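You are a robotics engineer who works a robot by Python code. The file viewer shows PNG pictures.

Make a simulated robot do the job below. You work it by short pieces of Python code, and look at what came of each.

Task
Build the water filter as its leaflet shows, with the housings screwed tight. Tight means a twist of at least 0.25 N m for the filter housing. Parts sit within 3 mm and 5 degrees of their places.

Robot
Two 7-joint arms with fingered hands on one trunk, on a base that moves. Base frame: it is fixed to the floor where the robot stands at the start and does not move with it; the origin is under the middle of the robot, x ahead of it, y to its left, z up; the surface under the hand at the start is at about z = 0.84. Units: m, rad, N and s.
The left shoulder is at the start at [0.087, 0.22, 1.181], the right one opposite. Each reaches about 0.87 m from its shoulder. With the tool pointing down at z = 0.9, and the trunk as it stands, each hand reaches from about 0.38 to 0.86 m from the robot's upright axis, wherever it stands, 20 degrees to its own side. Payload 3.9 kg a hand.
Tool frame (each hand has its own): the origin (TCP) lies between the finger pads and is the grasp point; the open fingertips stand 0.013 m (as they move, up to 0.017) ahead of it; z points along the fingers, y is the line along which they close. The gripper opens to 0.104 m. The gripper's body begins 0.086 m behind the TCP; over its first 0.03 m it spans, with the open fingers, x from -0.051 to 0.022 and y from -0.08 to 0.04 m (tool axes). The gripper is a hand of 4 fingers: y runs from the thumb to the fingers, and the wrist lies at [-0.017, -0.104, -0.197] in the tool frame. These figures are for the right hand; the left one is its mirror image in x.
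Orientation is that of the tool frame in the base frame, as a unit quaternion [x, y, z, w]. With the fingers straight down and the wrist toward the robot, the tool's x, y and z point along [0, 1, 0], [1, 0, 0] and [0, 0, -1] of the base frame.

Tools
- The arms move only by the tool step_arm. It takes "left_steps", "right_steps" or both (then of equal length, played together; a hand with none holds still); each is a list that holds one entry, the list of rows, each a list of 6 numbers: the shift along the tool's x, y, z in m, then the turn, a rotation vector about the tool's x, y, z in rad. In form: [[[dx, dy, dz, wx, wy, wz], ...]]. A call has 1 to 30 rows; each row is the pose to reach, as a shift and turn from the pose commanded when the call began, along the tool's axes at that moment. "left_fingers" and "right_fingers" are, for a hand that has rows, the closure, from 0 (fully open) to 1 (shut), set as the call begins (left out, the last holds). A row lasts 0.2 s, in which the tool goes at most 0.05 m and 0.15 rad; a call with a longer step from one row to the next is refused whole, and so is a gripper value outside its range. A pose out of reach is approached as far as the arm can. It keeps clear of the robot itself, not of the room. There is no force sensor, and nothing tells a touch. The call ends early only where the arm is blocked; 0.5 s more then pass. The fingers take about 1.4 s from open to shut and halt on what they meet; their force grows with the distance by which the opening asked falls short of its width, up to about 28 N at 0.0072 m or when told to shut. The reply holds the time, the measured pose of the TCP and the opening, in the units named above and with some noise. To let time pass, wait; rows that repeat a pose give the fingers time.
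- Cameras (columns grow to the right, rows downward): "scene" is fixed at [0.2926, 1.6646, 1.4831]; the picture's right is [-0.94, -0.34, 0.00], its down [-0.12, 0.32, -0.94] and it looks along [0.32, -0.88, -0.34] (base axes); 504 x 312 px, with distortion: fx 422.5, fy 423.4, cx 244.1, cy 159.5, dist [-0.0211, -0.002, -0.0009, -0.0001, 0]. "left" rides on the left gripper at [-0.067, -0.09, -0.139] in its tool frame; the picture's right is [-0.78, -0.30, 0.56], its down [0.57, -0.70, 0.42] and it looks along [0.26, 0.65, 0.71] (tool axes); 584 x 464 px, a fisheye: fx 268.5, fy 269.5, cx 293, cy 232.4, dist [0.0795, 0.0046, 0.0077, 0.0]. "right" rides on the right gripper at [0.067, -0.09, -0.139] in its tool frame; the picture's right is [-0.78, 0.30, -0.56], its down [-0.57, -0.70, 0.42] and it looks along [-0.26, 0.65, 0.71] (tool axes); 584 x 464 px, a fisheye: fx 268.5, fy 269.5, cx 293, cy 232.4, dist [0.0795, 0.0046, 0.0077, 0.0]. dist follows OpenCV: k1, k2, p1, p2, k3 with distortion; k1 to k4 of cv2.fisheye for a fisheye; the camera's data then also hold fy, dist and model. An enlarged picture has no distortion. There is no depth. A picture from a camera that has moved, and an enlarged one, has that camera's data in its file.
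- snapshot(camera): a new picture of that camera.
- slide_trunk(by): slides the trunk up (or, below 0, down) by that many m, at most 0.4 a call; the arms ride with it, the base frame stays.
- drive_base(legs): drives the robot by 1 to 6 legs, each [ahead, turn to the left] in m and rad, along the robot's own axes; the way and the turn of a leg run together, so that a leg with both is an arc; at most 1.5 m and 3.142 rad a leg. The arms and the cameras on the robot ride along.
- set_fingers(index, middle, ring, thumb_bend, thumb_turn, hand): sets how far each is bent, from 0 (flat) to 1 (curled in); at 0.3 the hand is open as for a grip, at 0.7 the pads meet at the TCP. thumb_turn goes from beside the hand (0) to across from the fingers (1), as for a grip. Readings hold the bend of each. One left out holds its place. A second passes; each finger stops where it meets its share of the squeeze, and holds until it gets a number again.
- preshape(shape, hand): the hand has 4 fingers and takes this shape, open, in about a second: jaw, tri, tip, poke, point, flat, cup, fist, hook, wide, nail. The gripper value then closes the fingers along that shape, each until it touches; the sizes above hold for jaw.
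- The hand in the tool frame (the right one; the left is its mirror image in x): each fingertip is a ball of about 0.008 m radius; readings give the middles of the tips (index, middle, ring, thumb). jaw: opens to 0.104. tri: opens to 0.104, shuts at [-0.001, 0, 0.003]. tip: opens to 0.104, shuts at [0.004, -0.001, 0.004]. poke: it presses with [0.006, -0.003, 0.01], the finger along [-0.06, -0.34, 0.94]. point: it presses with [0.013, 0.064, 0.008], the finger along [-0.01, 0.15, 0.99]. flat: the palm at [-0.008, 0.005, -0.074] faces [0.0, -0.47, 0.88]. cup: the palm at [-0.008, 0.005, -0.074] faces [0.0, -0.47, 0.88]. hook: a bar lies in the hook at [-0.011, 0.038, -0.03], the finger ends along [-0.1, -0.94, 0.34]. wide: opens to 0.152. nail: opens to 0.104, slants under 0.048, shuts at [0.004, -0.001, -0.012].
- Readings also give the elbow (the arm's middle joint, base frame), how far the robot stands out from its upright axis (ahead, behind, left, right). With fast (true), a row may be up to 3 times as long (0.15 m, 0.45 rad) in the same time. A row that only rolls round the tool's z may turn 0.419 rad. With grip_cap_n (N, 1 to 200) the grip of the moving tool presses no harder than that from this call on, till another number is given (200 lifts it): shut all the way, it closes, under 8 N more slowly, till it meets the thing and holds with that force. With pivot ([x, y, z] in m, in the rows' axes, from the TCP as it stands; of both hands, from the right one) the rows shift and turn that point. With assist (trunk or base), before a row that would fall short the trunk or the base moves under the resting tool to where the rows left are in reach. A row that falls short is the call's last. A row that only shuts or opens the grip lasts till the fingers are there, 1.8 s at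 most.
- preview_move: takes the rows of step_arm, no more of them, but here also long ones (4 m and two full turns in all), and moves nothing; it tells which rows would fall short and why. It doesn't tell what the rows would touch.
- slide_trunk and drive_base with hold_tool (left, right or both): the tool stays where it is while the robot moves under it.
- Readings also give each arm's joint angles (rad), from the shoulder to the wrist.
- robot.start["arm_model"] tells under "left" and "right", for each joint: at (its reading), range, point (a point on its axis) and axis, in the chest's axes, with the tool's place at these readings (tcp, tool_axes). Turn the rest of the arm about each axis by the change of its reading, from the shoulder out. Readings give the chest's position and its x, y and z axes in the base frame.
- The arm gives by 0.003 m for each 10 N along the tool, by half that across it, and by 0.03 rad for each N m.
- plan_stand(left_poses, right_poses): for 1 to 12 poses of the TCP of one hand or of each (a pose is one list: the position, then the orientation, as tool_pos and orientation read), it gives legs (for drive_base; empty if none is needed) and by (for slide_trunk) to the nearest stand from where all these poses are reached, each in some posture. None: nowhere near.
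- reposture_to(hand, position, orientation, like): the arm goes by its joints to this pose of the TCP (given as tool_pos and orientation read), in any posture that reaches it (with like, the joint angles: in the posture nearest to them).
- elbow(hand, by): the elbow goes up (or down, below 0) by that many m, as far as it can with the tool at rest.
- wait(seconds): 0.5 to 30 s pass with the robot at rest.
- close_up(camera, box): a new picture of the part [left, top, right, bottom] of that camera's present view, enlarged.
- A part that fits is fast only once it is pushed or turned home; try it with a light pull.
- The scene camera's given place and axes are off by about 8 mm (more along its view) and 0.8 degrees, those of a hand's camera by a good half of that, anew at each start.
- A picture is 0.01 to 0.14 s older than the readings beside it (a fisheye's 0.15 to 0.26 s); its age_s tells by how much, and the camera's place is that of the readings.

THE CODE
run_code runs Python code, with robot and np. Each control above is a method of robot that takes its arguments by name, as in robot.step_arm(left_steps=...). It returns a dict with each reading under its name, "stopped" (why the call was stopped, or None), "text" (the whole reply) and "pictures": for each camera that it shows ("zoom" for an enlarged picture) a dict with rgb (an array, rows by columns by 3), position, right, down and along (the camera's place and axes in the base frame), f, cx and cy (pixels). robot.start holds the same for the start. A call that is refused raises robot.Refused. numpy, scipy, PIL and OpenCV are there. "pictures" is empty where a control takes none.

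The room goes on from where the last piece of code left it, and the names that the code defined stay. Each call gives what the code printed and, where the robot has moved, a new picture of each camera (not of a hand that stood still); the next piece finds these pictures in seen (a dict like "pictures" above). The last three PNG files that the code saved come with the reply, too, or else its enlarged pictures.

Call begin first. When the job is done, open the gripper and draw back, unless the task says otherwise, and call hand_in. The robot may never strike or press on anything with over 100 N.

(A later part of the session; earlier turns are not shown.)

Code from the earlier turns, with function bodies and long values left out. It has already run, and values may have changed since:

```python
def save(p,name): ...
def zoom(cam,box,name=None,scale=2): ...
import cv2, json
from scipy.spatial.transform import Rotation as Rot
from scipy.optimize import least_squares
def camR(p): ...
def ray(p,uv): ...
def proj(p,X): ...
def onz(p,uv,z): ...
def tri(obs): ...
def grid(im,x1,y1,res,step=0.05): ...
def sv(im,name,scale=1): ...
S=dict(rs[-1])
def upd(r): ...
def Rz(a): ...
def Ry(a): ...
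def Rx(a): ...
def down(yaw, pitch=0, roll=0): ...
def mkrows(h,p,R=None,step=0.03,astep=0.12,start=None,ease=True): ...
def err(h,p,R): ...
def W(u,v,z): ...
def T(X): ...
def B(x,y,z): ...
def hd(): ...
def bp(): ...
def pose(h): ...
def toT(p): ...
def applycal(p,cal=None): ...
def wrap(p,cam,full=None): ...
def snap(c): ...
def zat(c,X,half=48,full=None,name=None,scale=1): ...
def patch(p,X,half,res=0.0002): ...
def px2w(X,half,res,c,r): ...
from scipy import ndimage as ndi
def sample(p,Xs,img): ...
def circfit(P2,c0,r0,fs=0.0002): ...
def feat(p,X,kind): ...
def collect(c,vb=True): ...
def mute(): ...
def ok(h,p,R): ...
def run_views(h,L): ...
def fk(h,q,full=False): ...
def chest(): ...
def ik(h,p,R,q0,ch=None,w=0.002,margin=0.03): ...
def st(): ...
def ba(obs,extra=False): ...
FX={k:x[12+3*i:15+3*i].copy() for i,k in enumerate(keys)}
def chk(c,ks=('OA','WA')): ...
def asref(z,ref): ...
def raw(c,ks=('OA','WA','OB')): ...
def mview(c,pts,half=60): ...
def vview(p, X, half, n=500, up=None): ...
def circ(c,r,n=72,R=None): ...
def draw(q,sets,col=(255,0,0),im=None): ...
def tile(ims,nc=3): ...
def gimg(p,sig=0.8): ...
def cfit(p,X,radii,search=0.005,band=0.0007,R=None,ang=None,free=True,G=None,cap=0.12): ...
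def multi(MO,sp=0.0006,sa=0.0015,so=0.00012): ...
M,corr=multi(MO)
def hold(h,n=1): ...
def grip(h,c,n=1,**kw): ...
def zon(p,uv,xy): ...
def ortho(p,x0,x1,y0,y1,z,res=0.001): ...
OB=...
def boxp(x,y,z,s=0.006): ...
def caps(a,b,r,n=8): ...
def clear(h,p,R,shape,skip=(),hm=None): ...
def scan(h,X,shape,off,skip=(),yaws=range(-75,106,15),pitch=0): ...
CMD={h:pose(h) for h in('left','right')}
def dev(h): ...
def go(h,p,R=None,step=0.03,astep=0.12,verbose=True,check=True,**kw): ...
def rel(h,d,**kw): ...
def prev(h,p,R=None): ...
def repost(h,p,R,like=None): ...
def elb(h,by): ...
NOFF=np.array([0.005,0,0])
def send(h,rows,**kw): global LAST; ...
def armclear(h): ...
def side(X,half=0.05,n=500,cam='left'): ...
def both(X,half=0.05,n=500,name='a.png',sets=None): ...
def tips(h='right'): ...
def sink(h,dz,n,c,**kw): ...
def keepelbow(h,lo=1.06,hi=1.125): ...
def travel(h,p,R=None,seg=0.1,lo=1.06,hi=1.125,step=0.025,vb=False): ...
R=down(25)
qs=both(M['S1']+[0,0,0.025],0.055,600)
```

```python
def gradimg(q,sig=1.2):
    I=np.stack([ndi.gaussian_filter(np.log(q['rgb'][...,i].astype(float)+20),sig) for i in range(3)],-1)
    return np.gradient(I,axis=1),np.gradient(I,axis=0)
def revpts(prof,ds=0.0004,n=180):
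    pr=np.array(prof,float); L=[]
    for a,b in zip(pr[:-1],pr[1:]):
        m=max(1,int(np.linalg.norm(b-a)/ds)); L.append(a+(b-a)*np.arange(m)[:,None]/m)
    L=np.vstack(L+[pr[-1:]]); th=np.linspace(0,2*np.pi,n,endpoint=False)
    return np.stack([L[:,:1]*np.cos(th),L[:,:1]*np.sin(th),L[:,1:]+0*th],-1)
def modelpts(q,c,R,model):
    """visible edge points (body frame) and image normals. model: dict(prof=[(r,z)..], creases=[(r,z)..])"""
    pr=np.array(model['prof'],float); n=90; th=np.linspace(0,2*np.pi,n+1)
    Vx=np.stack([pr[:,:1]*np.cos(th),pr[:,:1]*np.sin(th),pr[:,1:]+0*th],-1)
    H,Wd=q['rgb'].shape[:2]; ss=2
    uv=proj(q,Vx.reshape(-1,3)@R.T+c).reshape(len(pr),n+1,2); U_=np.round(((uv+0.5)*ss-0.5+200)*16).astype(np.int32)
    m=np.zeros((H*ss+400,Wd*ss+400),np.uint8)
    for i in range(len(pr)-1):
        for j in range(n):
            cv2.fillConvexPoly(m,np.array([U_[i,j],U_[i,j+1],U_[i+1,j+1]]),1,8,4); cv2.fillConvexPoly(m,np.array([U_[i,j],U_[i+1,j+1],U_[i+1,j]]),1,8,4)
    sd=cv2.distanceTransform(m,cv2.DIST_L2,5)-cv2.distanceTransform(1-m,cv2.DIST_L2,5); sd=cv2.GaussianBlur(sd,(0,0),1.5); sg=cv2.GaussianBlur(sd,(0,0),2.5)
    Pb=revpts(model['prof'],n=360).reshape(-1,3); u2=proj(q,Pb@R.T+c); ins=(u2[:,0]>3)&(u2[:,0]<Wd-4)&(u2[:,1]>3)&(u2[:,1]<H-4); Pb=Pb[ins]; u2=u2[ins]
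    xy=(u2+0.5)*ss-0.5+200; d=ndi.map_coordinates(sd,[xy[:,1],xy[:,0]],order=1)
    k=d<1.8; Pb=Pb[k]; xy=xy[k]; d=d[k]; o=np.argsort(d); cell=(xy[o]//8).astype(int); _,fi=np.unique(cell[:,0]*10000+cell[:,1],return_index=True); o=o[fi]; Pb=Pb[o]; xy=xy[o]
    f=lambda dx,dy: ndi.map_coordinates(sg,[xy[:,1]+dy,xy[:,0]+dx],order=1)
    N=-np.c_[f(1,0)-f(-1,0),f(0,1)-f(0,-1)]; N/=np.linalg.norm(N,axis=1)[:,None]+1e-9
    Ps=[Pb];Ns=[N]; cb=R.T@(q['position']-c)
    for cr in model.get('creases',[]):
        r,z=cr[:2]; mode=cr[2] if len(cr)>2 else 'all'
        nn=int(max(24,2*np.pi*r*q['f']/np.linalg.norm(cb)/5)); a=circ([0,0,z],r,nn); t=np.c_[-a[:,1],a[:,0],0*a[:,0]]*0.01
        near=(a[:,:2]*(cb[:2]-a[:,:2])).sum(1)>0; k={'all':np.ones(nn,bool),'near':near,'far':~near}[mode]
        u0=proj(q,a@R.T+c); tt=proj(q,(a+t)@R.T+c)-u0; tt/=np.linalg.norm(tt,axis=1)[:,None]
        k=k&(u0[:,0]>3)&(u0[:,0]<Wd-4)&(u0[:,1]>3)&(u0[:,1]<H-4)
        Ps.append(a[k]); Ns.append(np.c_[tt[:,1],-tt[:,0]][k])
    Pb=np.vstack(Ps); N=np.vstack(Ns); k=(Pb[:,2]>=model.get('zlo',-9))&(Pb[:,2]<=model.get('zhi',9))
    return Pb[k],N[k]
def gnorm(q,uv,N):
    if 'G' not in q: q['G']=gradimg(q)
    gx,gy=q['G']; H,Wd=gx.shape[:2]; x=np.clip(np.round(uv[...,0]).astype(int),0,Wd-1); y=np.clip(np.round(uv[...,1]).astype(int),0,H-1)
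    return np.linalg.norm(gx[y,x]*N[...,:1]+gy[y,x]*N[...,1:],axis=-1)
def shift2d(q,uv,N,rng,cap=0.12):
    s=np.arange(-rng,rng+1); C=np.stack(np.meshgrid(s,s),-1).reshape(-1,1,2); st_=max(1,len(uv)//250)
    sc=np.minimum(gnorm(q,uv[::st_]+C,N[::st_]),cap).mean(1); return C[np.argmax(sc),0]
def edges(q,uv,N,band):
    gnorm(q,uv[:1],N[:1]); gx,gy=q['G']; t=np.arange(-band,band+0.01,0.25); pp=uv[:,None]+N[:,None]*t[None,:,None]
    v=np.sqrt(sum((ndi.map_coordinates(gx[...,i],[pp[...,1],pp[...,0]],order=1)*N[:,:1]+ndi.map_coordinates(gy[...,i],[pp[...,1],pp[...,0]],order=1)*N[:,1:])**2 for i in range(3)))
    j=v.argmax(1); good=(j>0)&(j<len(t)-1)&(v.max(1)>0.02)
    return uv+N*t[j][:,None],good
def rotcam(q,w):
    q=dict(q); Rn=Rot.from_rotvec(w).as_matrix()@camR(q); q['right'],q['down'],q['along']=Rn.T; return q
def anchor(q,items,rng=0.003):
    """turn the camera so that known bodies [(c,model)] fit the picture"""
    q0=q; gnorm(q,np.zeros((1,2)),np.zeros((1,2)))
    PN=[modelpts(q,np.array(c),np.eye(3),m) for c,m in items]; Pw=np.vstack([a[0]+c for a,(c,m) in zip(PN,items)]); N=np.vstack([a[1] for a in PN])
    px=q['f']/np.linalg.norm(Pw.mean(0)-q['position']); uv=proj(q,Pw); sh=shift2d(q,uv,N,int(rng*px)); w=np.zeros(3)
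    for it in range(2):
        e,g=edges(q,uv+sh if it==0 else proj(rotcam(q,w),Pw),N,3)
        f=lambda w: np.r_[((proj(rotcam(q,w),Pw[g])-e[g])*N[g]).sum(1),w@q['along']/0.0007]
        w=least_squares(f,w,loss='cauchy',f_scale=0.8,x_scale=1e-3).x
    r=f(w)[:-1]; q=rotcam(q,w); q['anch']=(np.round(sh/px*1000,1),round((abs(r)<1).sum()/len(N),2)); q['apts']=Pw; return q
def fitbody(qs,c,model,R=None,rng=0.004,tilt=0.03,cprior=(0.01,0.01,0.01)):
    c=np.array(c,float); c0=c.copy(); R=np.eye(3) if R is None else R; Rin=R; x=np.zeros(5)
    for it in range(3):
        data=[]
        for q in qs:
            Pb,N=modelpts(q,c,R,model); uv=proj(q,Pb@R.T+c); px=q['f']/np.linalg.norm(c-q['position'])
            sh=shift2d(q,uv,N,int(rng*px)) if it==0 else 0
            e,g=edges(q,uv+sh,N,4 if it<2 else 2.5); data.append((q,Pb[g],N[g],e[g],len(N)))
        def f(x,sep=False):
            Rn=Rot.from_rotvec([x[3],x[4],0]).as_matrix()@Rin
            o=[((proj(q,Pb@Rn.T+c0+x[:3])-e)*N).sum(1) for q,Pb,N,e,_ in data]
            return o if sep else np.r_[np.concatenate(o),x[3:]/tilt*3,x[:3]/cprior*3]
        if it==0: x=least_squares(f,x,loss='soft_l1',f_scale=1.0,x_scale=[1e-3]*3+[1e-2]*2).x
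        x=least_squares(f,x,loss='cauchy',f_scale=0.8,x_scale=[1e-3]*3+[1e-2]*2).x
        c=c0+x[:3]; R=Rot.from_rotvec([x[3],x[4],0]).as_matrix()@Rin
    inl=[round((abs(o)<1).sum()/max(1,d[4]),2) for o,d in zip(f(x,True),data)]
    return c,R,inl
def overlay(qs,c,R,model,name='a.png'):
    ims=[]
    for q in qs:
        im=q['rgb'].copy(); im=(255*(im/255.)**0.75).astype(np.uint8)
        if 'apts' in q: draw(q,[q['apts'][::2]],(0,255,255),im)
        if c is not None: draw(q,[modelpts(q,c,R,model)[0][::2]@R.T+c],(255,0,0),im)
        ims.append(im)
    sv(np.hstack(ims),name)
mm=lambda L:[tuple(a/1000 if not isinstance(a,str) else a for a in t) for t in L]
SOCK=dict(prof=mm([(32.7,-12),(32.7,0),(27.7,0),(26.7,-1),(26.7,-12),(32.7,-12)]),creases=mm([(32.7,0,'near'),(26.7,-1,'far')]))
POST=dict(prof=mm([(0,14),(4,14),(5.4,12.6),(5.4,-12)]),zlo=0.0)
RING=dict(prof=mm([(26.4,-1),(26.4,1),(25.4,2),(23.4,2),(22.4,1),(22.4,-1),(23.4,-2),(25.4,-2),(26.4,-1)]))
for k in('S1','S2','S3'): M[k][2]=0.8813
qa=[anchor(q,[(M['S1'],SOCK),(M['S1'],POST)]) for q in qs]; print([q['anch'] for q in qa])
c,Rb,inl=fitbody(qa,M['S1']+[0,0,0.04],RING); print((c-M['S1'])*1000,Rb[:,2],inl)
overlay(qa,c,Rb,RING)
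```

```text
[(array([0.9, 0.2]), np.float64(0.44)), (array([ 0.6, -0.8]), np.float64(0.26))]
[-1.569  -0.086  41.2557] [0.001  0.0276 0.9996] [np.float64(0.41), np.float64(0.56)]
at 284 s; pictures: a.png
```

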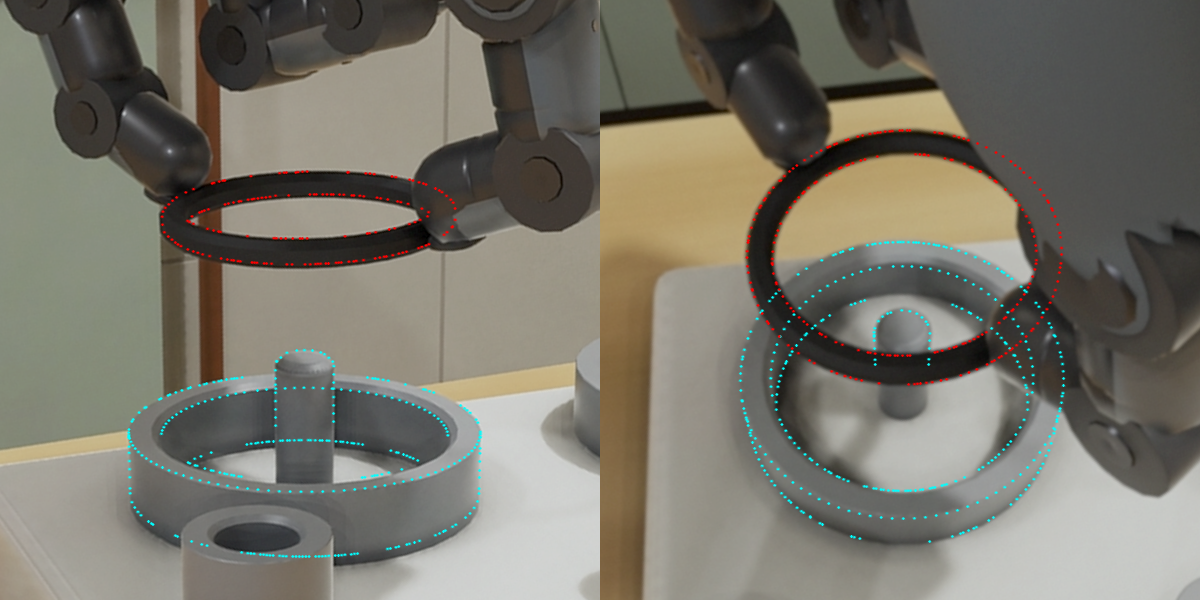

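```python
SOCK=dict(prof=mm([(32.7,-14),(32.7,0),(27.7,0),(26.7,-1),(26.7,-14),(32.7,-14)]),creases=mm([(32.7,0,'near'),(26.7,-1,'far')]))
POST=dict(prof=mm([(0,14),(4,14),(5.4,12.6),(5.4,-14)]),zlo=0.0)
RING=dict(prof=mm([(26.3,-1.1),(26.3,1.1),(25.4,2),(23.2,2),(22.3,1.1),(22.3,-1.1),(23.2,-2),(25.4,-2),(26.3,-1.1)]))
def measure(tgt,items,cguess,model,half=0.05,n=600,look=None,show=True,R=None,**kw):
    robot.wait(seconds=0.5)
    look=(np.array(tgt)+cguess)/2 if look is None else look
    qa=[anchor(side(look,half,n,c),items) for c in('left','right')]
    c,Rb,inl=fitbody(qa,cguess,model,R=R,**kw)
    print('offset mm',((c-tgt)*1000).round(2),'tilt deg',np.degrees(Rb[:2,2]).round(1),'inl',np.array(inl),[q['anch'] for q in qa])
    if show: overlay(qa,c,Rb,model)
    global QA; QA=qa
    return c,Rb
def sk(k): return [(M[k],SOCK),(M[k],POST)]
rel('right',M['S1']+[0,0,0.006]-c,step=0.01)
c,Rb=measure(M['S1'],sk('S1'),M['S1']+[0,0,0.006],RING)
```

```text
right cmd [0.8488 0.5847 0.8858] dev mm [-0.3 -0.6  1.3] deg [ 0.21 -0.08 -0.04] elbow z 1.0695
offset mm [-0.27 -0.78  7.28] tilt deg [0.6 1.5] inl [0.4  0.47] [(array([-0.2,  0.7]), np.float64(0.48)), (array([ 0.9, -1. ]), np.float64(0.3))]
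at 286 s; pictures: scene, right, a.png
```

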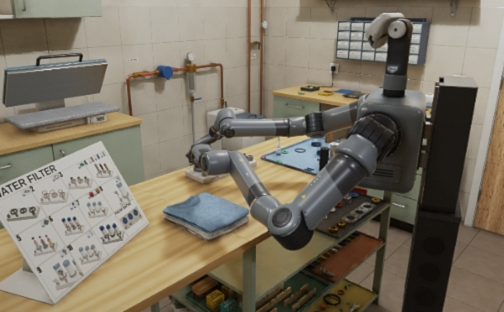

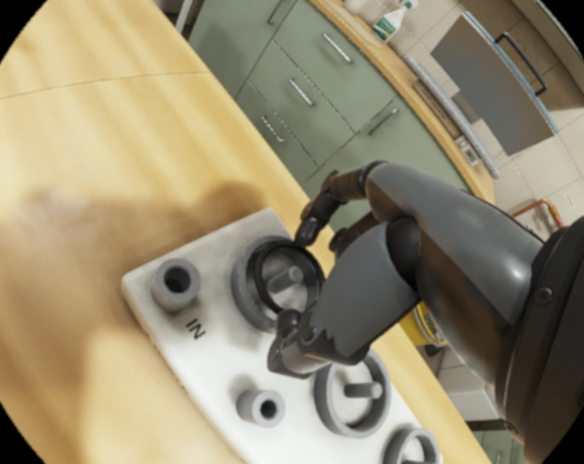

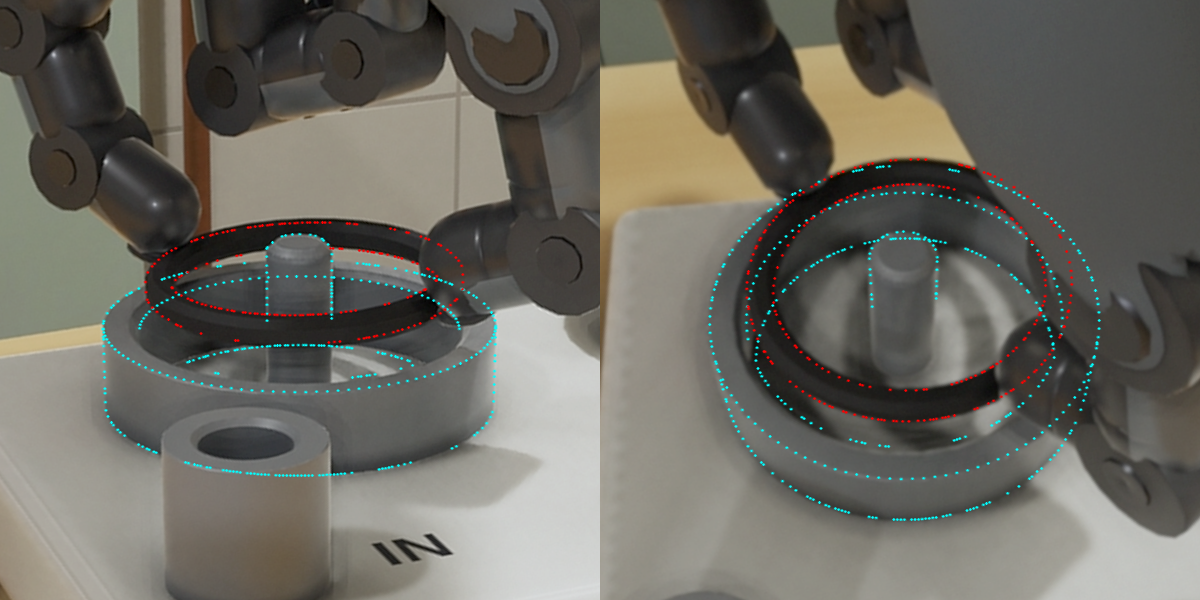

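```python
rel('right',[0.0001,0.0005,-0.0043],step=0.003)
c,Rb=measure(M['S1'],sk('S1'),M['S1']+[0,0,0.003],RING,show=False,rng=0.002)
if np.hypot(*(c-M['S1'])[:2])<0.0011:
    sink('right',-0.002,2,0.46); print(S['right_finger_gap'])
    q1=side(M['S1'],0.045,500)
    rel('right',[0,0,0.04],step=0.01)
    q2=side(M['S1']-[0,0,0.007],0.045,500,'right')
    sv(np.hstack([q1['rgb'],q2['rgb']]),'a.png')
else: overlay(QA,c,Rb,RING)
```

```text
right cmd [0.8489 0.5852 0.8815] dev mm [-1.4  0.  -0.4] deg [ 0.21 -0.08 -0.04] elbow z 1.0648
offset mm [ 0.68 -1.    2.52] tilt deg [-0.6  1.3] inl [0.29 0.38] [(array([-0.2,  1. ]), np.float64(0.32)), (array([-0.7,  0.2]), np.float64(0.26))]
at 288 s; pictures: scene, right, a.png
```

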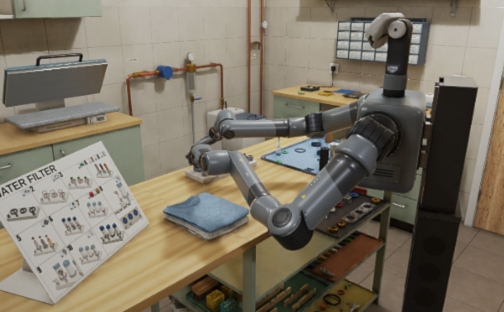

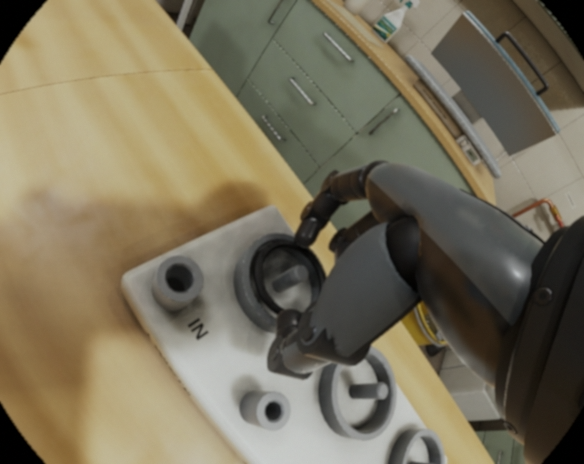

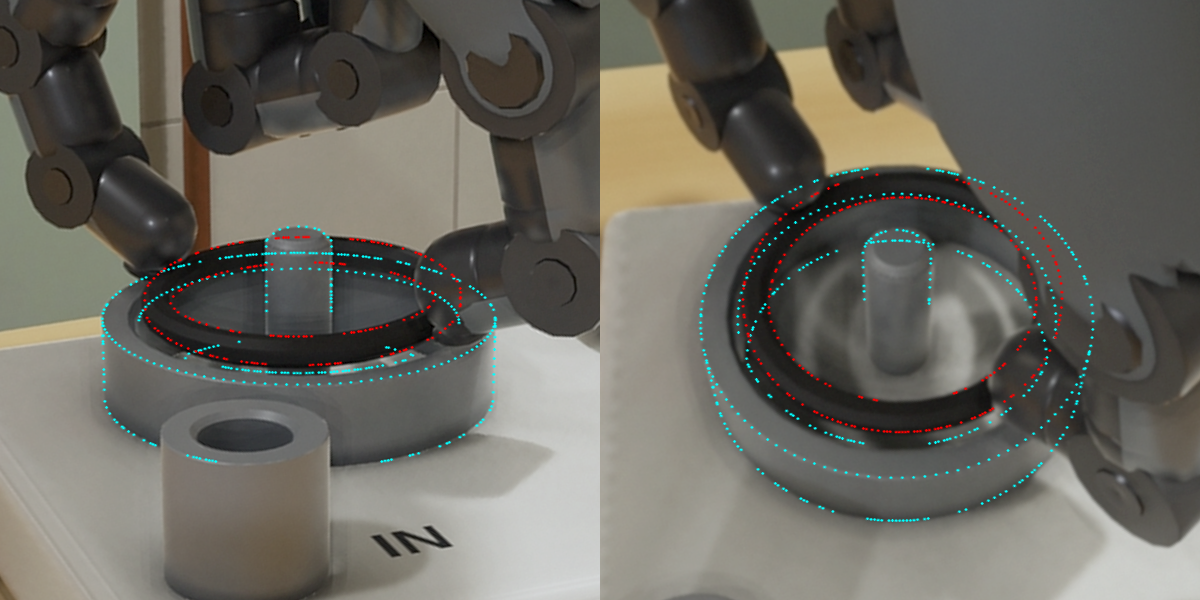

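```python
rel('right',[-0.0005,0.0009,0.0002])
c,Rb=measure(M['S1'],sk('S1'),M['S1']+[0,0,0.003],RING,show=False,rng=0.002)
if np.hypot(*(c-M['S1'])[:2])<0.0014:
    sink('right',-0.002,2,0.46); print(S['right_finger_gap'])
    q1=side(M['S1'],0.045,500)
    rel('right',[0,0,0.04],step=0.01)
    q2=side(M['S1']-[0,0,0.007],0.045,500,'right')
    sv(np.hstack([q1['rgb'],q2['rgb']]),'a.png')
else: overlay(QA,c,Rb,RING)
```

```text
right cmd [0.8484 0.5861 0.8817] dev mm [-0.9 -1.1  0.6] deg [ 0.21 -0.08 -0.04] elbow z 1.0648
offset mm [ 0.05 -0.07  3.11] tilt deg [0.3 1.2] inl [0.31 0.31] [(array([-0.2,  1. ]), np.float64(0.36)), (array([-0.7, -0.8]), np.float64(0.3))]
0.0556
right cmd [0.8484 0.5861 0.9237] dev mm [ 0.3 -0.9  1.9] deg [-0.11  0.04 -0.04] elbow z 1.0818
at 291 s; pictures: scene, right, a.png
```

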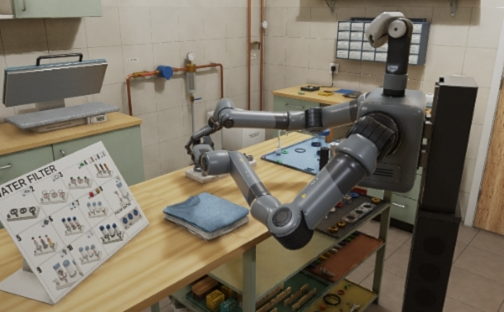

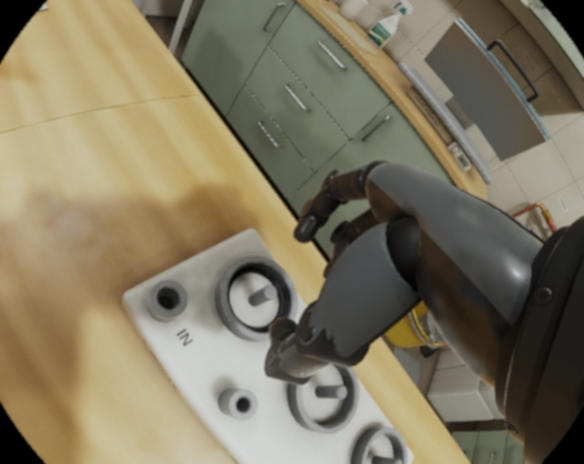

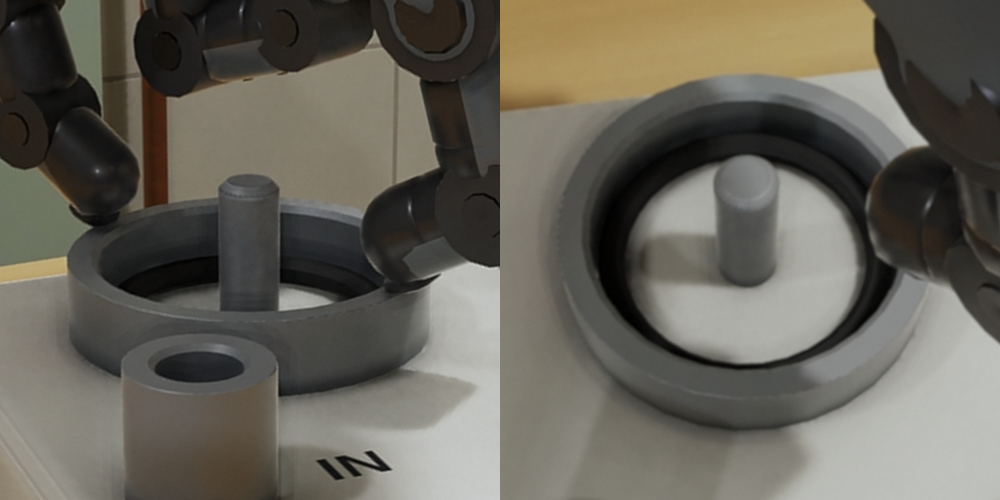

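```python
c,Rb=measure(M['S1'],sk('S1'),M['S1']+[0,0,-0.012],RING,show=False,rng=0.0015)
rel('right',[0,0,0.1],step=0.02)
travel('right',[0.7,0.3,1.05],down(10))
upd(robot.preshape(shape='tri',hand='right'))
for c_ in [0,0.2,0.4,0.5,0.6,0.7,0.85]:
    grip('right',c_,grip_cap_n=200); print(c_,S['right_finger_gap'],np.array(S['right_fingertips']).round(4).tolist())
grip('right',0.2)
def trunk(by):
    z0=S['chest position'][2]; r=upd(robot.slide_trunk(by=float(by)))
    for h in CMD: CMD[h]=(CMD[h][0]+[0,0,by],CMD[h][1]); print(h,dev(h))
    print('chest',z0,S['chest position'][2])
cp,cR=chest()
for dz in(0,0.1):
  for X_,y in[([0.6337,0.0215,0.95],15),([0.885,0.02,0.95],0),(FX['OC'],-35),(FX['OB'],-10),(M['S1'],25)]:
    q,e,el=ik('right',X_,down(y),[0.3,1.0,0,1.8,0.8,-1.3,0.8],ch=(cp+[0,0,dz],cR)); print(dz,X_,round(e,3),q.round(2),el)
mute()
```

```text
offset mm [  0.5    0.46 -12.1 ] tilt deg [-0.   0.4] inl [0.27 0.45] [(array([-0.2,  1. ]), np.float64(0.49)), (array([-0.7, -0.3]), np.float64(0.34))]
right cmd [0.8484 0.5861 1.0237] dev mm [-0.6 -1.1 -0.7] deg [-0.07  0.15 -0.12] elbow z 1.1257
right cmd [0.7  0.3  1.05] dev [0.4 0.5 0.3] [-0.01 -0.26  0.26] q [ 0.2  1.1  0.1  2.2  0.9 -1.6  0.7] elbow z 1.0739 gap 0.0559
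0 0.0946 [[0.0119, 0.0592, 0.0029], [-0.0116, 0.0595, 0.0038], [-0.0294, -0.0073, -0.0533], [0.0004, -0.0595, 0.0016]]
0.2 0.0839 [[0.011, 0.0493, 0.004], [-0.0108, 0.05, 0.0039], [-0.0294, -0.0073, -0.0533], [-0.0003, -0.0495, 0.003]]
0.4 0.0613 [[0.0098, 0.0382, 0.0039], [-0.0112, 0.0387, 0.0037], [-0.0308, -0.0066, -0.0526], [-0.0002, -0.0391, 0.0026]]
0.5 0.0506 [[0.0103, 0.0338, 0.0041], [-0.0114, 0.0328, 0.0044], [-0.0297, -0.0068, -0.0542], [0.0004, -0.0352, 0.0023]]
0.6 0.04 [[0.0091, 0.0279, 0.0038], [-0.0107, 0.0275, 0.0038], [-0.0297, -0.0068, -0.0542], [0.0004, -0.0291, 0.0028]]
0.7 0.0305 [[0.0089, 0.0224, 0.0033], [-0.0107, 0.0217, 0.0027], [-0.0297, -0.0068, -0.0542], [0.0014, -0.0212, 0.0014]]
0.85 0.0149 [[0.0077, 0.0147, 0.0036], [-0.011, 0.0162, 0.0036], [-0.0297, -0.0068, -0.0542], [0.0005, -0.0167, 0.0032]]
0 [0.6337, 0.0215, 0.95] 0.0 [-0.34  0.82  0.77  1.95  1.1  -1.44 -0.18] [0.2219 0.0448 1.0043]
0 [0.885, 0.02, 0.95] 0.0 [ 0.72  1.09 -0.14  0.77  1.   -1.08 -0.1 ] [0.4493 0.1183 1.1145]
0 [ 0.6252 -0.0748  0.844 ] 0.0 [-0.46  0.8   0.53  1.78  0.52 -1.15  0.7 ] [0.19   0.0457 1.0026]
0 [0.7386 0.053  0.8447] 0.0 [-0.17  1.01  0.17  1.66  0.71 -1.03  0.54] [0.2824 0.0408 1.0277]
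0 [0.8451 0.5891 0.8813] 0.0 [ 0.96  0.39 -0.63  1.02  0.54 -1.08  0.49] [0.4767 0.3224 1.049 ]
0.1 [0.6337, 0.0215, 0.95] 0.0 [-0.45  0.81  0.59  1.86  1.08 -1.14 -0.22] [0.1937 0.0436 1.105 ]
0.1 [0.885, 0.02, 0.95] 0.0 [ 0.77  0.98 -0.26  0.5   1.09 -0.86 -0.24] [0.4632 0.1479 1.1984]
0.1 [ 0.6252 -0.0748  0.844 ] 0.0 [-0.44  0.79  0.32  1.57  0.43 -0.89  0.8 ] [0.1941 0.0526 1.0937]
0.1 [0.7386 0.053  0.8447] 0.0 [-0.12  0.94 -0.02  1.45  0.62 -0.79  0.57] [0.2883 0.0583 1.1057]
0.1 [0.8451 0.5891 0.8813] 0.0 [ 0.94  0.27 -0.68  0.72  0.51 -0.82  0.47] [0.4613 0.3514 1.1333]
at 309 s; pictures: scene, right, m.png
```

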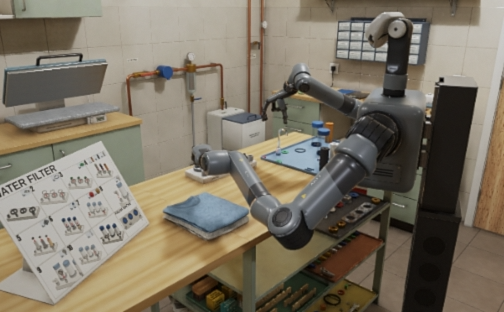

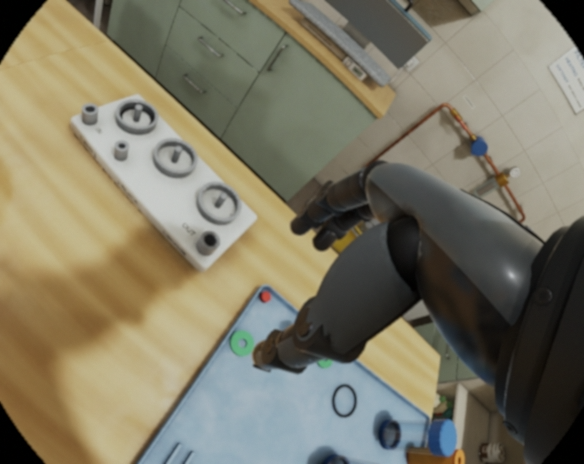

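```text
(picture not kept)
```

```python
trunk(0.08)
def keepelbow(h,lo=None,hi=None):
    cz=S['chest position'][2]; lo=max(1.07,cz-0.17) if lo is None else lo; hi=cz-0.08 if hi is None else hi
    z=S[h+'_elbow'][2]
    if z<lo or z>hi: upd(robot.elbow(hand=h,by=float((lo+hi)/2-z)))
def travel(h,p,R=None,seg=0.1,lo=None,hi=None,step=0.025,vb=False,astep=0.12):
    p0,R0_=CMD[h]; R=R0_ if R is None else R; p=np.array(p,float)
    w=Rot.from_matrix(R@R0_.T).as_rotvec(); n=int(max(1,np.ceil(max(np.linalg.norm(p-p0)/seg,np.linalg.norm(w)/0.6))))
    for i in range(1,n+1):
        keepelbow(h,lo,hi)
        go(h,p0+(p-p0)*i/n,Rot.from_rotvec(w*i/n).as_matrix()@R0_,step=step,astep=astep,verbose=False)
        c=armclear(h)
        if vb or c[0]<0.03: print(T(S[h+'_elbow']),S[h+'_joint angles'],c)
    print(h,'cmd',CMD[h][0],'dev',dev(h)[0].round(1),dev(h)[1].round(2),'q',np.round(S[h+'_joint angles'],1),'elbow z',S[h+'_elbow'][2],'gap',S[h+'_finger_gap'])
LT=([0.62,0.52,0.98],down(-60,35)); LM=([0.66,0.74,0.98],down(-25,40))
def lgo(P_):
    go('left',P_[0],P_[1],verbose=False)
go('left',[0.6,0.6,1.05],down(-50,35)); lgo(LT)
H=np.array([0.6337,0.0215,0.964]); R=down(15)
travel('right',H+[0,0,0.09],R); travel('right',H+[0,0,0.03],R)
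HOUS=dict(prof=mm([(0,0),(25,0),(27,-2),(27,-22),(26,-22),(26,-121),(0,-121)]))
qs=[side(H-[0,0,0.05],0.085,600),side(H,0.05,600,'right')]
c,Rb,inl=fitbody(qs,H,HOUS,tilt=0.001); print(c,inl); overlay(qs,c,Rb,HOUS)
```

```text
left (array([-0.4019, -0.6655, -0.1   ]), array([0.1814, 0.1115, 0.1541]))
right (array([ 0.1834,  0.4138, -0.1   ]), array([-0.1085, -0.2019,  0.2649]))
chest 1.1783 1.2578
left cmd [0.6  0.6  1.05] dev mm [ 0.5  0.9 -0.1] deg [-0.01 -0.33  0.23] elbow z 1.1153
right cmd [0.6337 0.0215 1.054 ] dev [-2.2  2.4 -0.3] [ 0.21 -0.1   0.06] q [-0.4  0.9  0.8  2.   1.2 -1.4 -0.1] elbow z 1.0996 gap 0.0847
right cmd [0.6337 0.0215 0.994 ] dev [1.1 1.2 0.4] [0.15 0.05 0.06] q [-0.4  0.8  0.7  1.9  1.1 -1.3 -0.2] elbow z 1.0821 gap 0.0847
[0.6333 0.0215 0.9652] [np.float64(0.55), np.float64(0.23)]
at 320 s; pictures: scene, right, left, a.png
```

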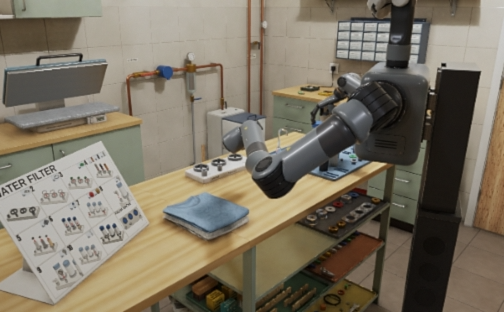

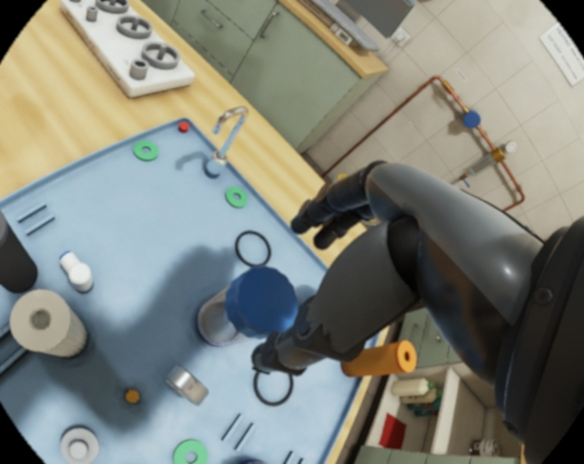

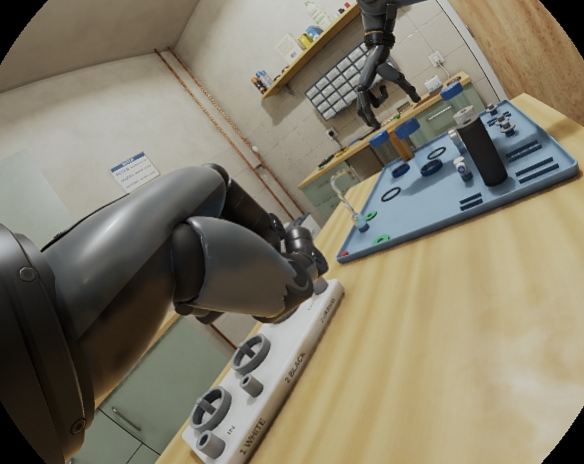

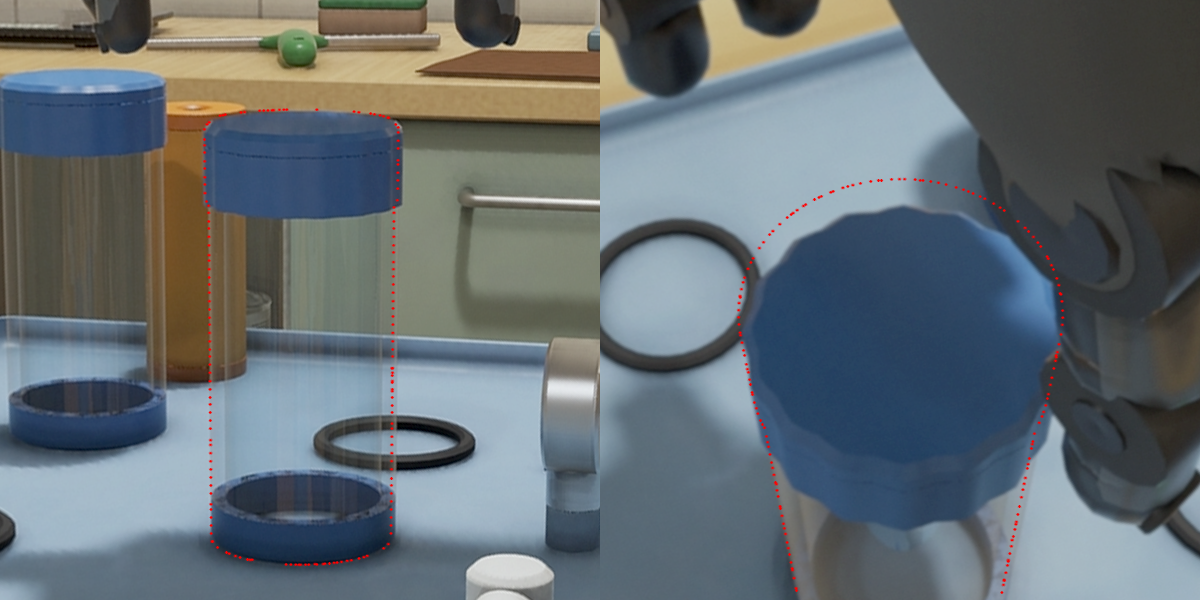

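```python
HOUS=dict(prof=mm([(0,0),(25,0),(26.8,-2),(26.8,-24),(26,-24),(26,-120),(0,-120)]),creases=mm([(25,0,'near'),(26.8,-24,'near')]))
upd(robot.wait(seconds=0.5))
qs=[side(H-[0,0,0.05],0.085,600),side(H,0.05,600,'right')]
print(chk('right',('OB','WA','WB'))[0])
c,Rb,inl=fitbody(qs,H-[0.001,0,0.001],HOUS,tilt=0.001,rng=0.006); print(c,inl); overlay(qs,c,Rb,HOUS)
```

```text
[array([-0.27, -0.86]), array([-0.15, -0.91]), array([-0.47, -1.17])]
[0.633  0.0216 0.9644] [np.float64(0.5), np.float64(0.29)]
at 320 s; pictures: scene, a.png
```

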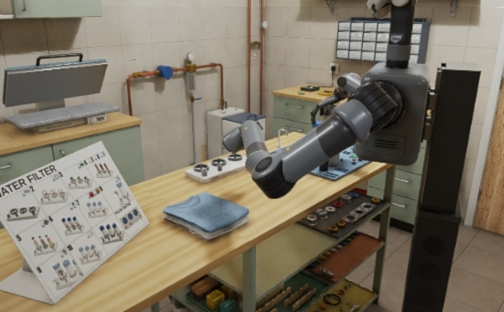

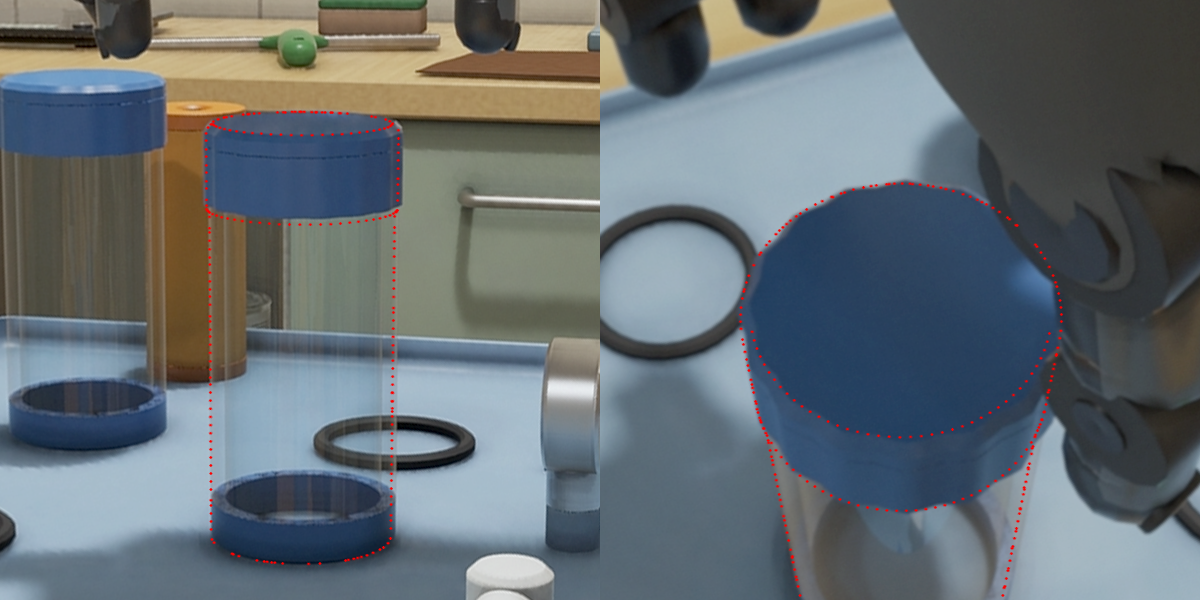

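```python
def settle(t=0.5): upd(robot.wait(seconds=t))
def both(X,half=0.05,n=500,name='a.png',sets=None):
    settle(); qs=[side(X,half,n,c) for c in('left','right')]
    sv(np.hstack([draw(q,sets) if sets else q['rgb'] for q in qs]),name); return qs
HOUS=dict(prof=mm([(0,0),(25,0),(26.8,-2),(26.8,-22),(26,-22),(26,-120),(0,-120)]),creases=mm([(26.8,-22,'near'),(26,-109,'near')]))
H=np.array([0.6333,0.0216,0.964]); TOFF=np.array([-0.0005,0.0005,0])
go('right',H-R@TOFF-[0,0,0.008],R,step=0.01)
grip('right',0.38); grip('right',1.0,2,grip_cap_n=12); print(S['right_finger_gap'],S['right_fingertips'],dev('right'))
rel('right',[0,0,0.02],step=0.006); settle()
qs=[side(H-[0,0,0.03],0.085,600),side(H+[0,0,0.02],0.05,600,'right')]
c,Rb,inl=fitbody(qs,H+[0,0,0.02],HOUS,tilt=0.03,rng=0.004); print(c,Rb[:,2],inl,S['right_finger_gap']); overlay(qs,c,Rb,HOUS)
```

```text
right cmd [0.6327 0.022  0.956 ] dev mm [1.  1.  0.2] deg [0.15 0.05 0.06] elbow z 1.071
0.0492 [[0.0103, 0.0314, 0.0041], [-0.0109, 0.0321, 0.0038], [-0.0298, -0.007, -0.0579], [0.0006, -0.0351, 0.0029]] (array([0.8318, 1.1804, 0.1   ]), array([0.153 , 0.0534, 0.0631]))
right cmd [0.6327 0.022  0.976 ] dev mm [0.2 1.2 1.4] deg [0.15 0.05 0.06] elbow z 1.0778
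[0.6312 0.0216 0.9856] [-0.0081 -0.0134  0.9999] [np.float64(0.56), np.float64(0.26)] 0.0486
at 326 s; pictures: scene, right, a.png
```

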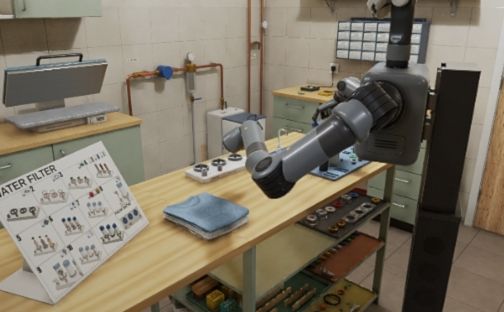

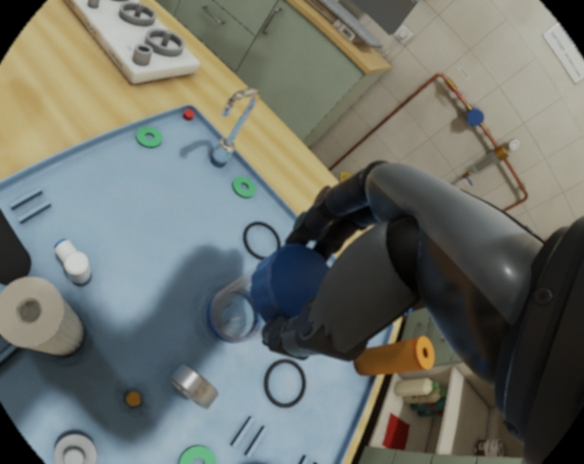

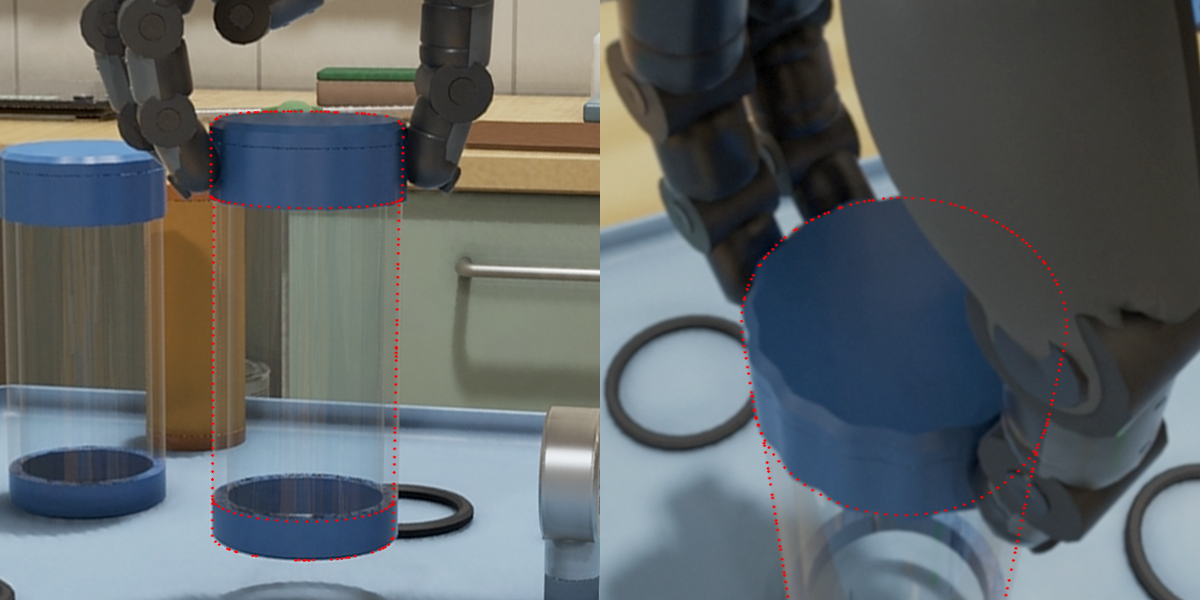

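```python
rel('right',[0,0,0.06],step=0.015)
H1s=np.array([0.88,0.03,0.96]); R=down(5)
travel('right',H1s+[0,0,0.07],R,step=0.02)
go('right',H1s+[0,0,0.0],R,step=0.015); settle()
qs=[side(H1s-[0,0,0.05],0.085,600),side(H1s-[0,0,0.06],0.07,600,'right')]
c,Rb,inl=fitbody(qs,H1s+[0,0,0.008],HOUS,tilt=0.03,rng=0.004); print(c,Rb[:,2],inl,S['right_finger_gap']); overlay(qs,c,Rb,HOUS)
```

```text
right cmd [0.6327 0.022  1.036 ] dev mm [0.6 1.1 0.5] deg [0.15 0.05 0.06] elbow z 1.0934
right cmd [0.88 0.03 1.03] dev [-0.8  2.1 -0.7] [0.06 0.1  0.27] q [ 0.7  1.1 -0.   0.8  1.  -1.1 -0.2] elbow z 1.1851 gap 0.0483
right cmd [0.88 0.03 0.96] dev mm [-0.5  0.1 -1.8] deg [-0.1   0.06  0.11] elbow z 1.1642
[0.877  0.0281 0.9681] [0.0089 0.0018 1.    ] [np.float64(0.41), np.float64(0.29)] 0.0483
at 334 s; pictures: scene, right, a.png
```

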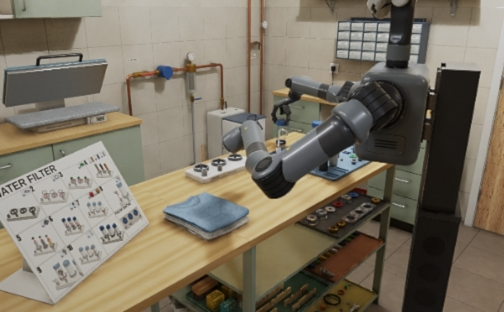

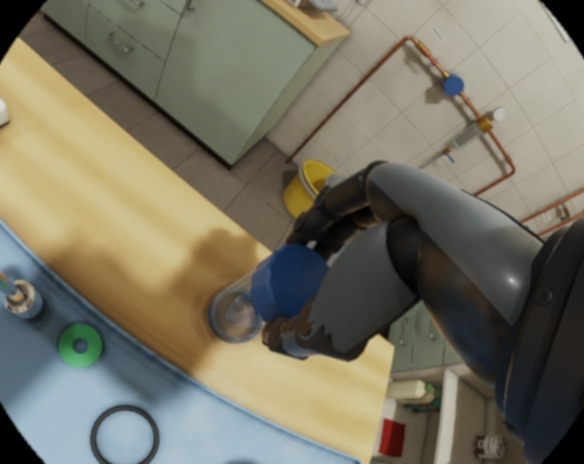

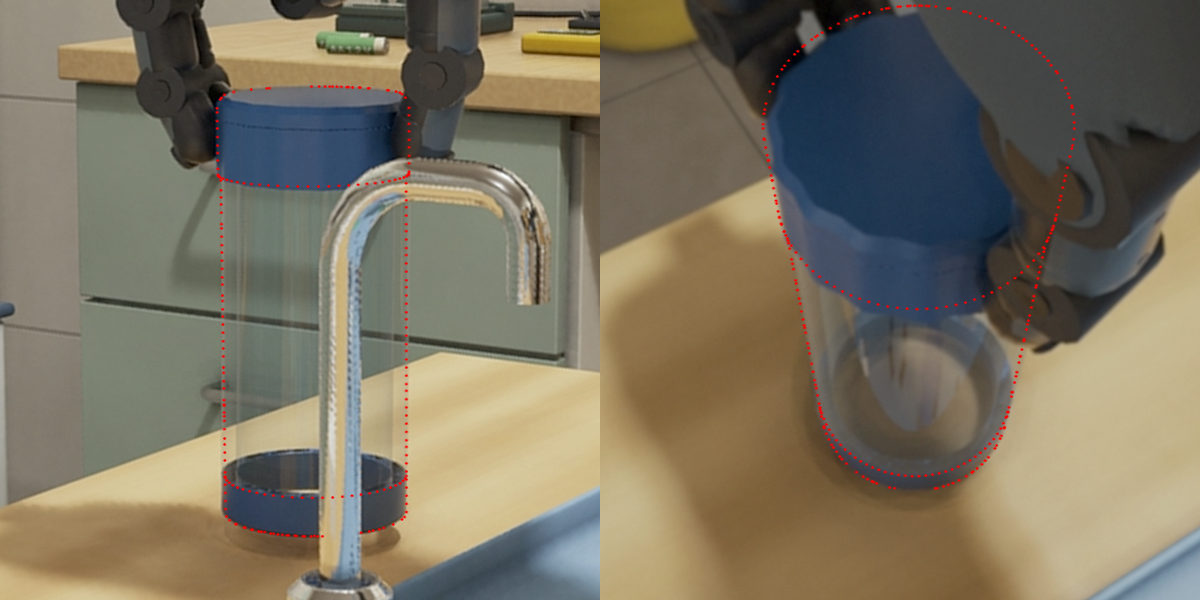

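```python
rel('right',[0,0,-0.0085],step=0.003); settle()
grip('right',0.3,2); print(S['right_finger_gap']); settle()
qs=[side(H1s-[0,0,0.05],0.085,500),side(H1s-[0,0,0.06],0.07,500,'right')]
rel('right',[0,0,0.05],step=0.012); settle()
qs=[side(H1s-[0,0,0.05],0.085,500),side(H1s-[0,0,0.04],0.07,500,'right')]
c,Rb,inl=fitbody(qs,H1s+[-0.002,-0.001,0.001],HOUS,tilt=0.001,rng=0.004); print(c,Rb[:,2],inl); overlay(qs,c,Rb,HOUS)
H1s=c; OB['H1']=[(c[0],c[1],0.028,c[2])]
rel('right',[0,0,0.04])
upd(robot.preshape(shape='nail',hand='right')); grip('right',0.43,grip_cap_n=5)
FX['OB'][2]=FX['OC'][2]=0.846
X=FX['OB']; R=down(-10); print(clear('right',X-R@NOFF,R,'nail'))
travel('right',X-R@NOFF+[0,0,0.19],R)
travel('right',X-R@NOFF+[0,0,0.03],R,step=0.02); settle()
z=zat('right',X); f=feat(z,X,'o'); print(f); print(tips()[[0,3]].mean(0))
```

```text
right cmd [0.88   0.03   0.9515] dev mm [-0.1  1.8  2.4] deg [-0.1   0.06  0.11] elbow z 1.1633
0.0725
right cmd [0.88   0.03   1.0015] dev mm [-0.1  2.  -0.7] deg [-0.1   0.06  0.11] elbow z 1.174
[0.8777 0.0291 0.9614] [-0.      0.0017  1.    ] [np.float64(0.5), np.float64(0.47)]
right cmd [0.88   0.03   1.0415] dev mm [-0.1  3.5  0.4] deg [-0.1   0.06  0.11] elbow z 1.1859
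(0.0417, 'H2')
right cmd [0.7377 0.0481 1.036 ] dev [0.3 1.  1.1] [ 0.02 -0.16 -0.04] q [ 0.1  0.8  0.5  1.8  0.6 -1.5  0.3] elbow z 1.0748 gap 0.0593
right cmd [0.7377 0.0481 0.876 ] dev [0.4 0.7 0.6] [0.16 0.02 0.06] q [-0.1  0.9  0.2  1.6  0.6 -1.   0.4] elbow z 1.075 gap 0.0593
(array([0.7366, 0.0525, 0.846 ]), np.float64(0.02386199996994883), np.float64(0.000670220810340301))
[0.7377 0.054  0.8807]
at 350 s; pictures: scene, right, a.png
```

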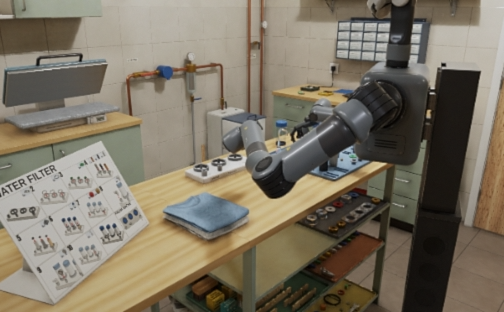

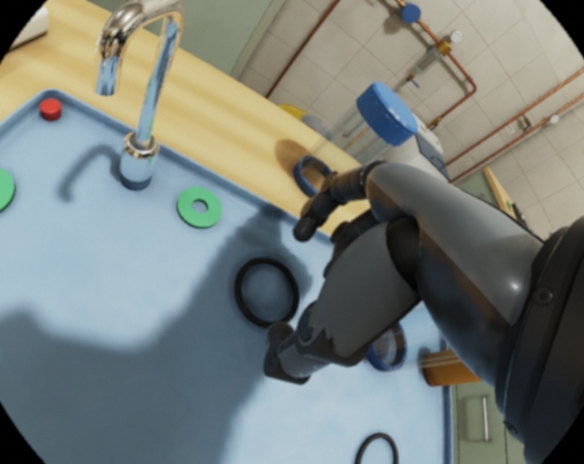

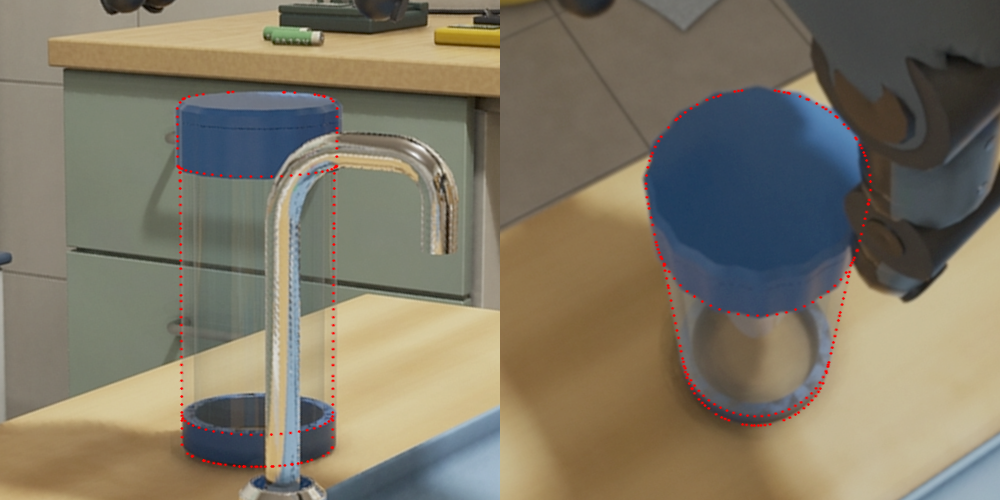

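```python
def pickring(X,R):
    go('right',np.r_[(X-R@NOFF)[:2],0.850],R,step=0.008); settle()
    q0=side(X+[0,0,0.008],0.045,400,'right')
    sink('right',0.006,2,0.5,grip_cap_n=5)
    sink('right',0.002,1,1.0); grip('right',1.0,2); print(S['right_finger_gap'],dev('right')[0])
    rel('right',[0,0,0.016],step=0.004); settle(); print(S['right_finger_gap'],S['right_fingertips'])
    sv(tile([q0['rgb'],side(X+[0,0,0.016],0.045,400)['rgb'],side(X+[0,0,0.016],0.045,400,'right')['rgb']]),'a.png')
X=np.array([0.7378,0.053,0.846]); pickring(X,R)
```

```text
right cmd [0.7369 0.0481 0.85  ] dev mm [ 0.   2.7 -1. ] deg [0.   0.   0.06] elbow z 1.0688
0.0524 [-0.6494  2.2936  2.5   ]
right cmd [0.7369 0.0481 0.858 ] dev mm [0.1 2.4 1.4] deg [ 0.09 -0.07 -0.04] elbow z 1.0677
0.0518 [[0.01, 0.0286, -0.0101], [-0.0112, -0.0035, -0.0561], [-0.0299, -0.0043, -0.0634], [0.0007, -0.031, -0.01]]
at 355 s; pictures: scene, right, a.png
```

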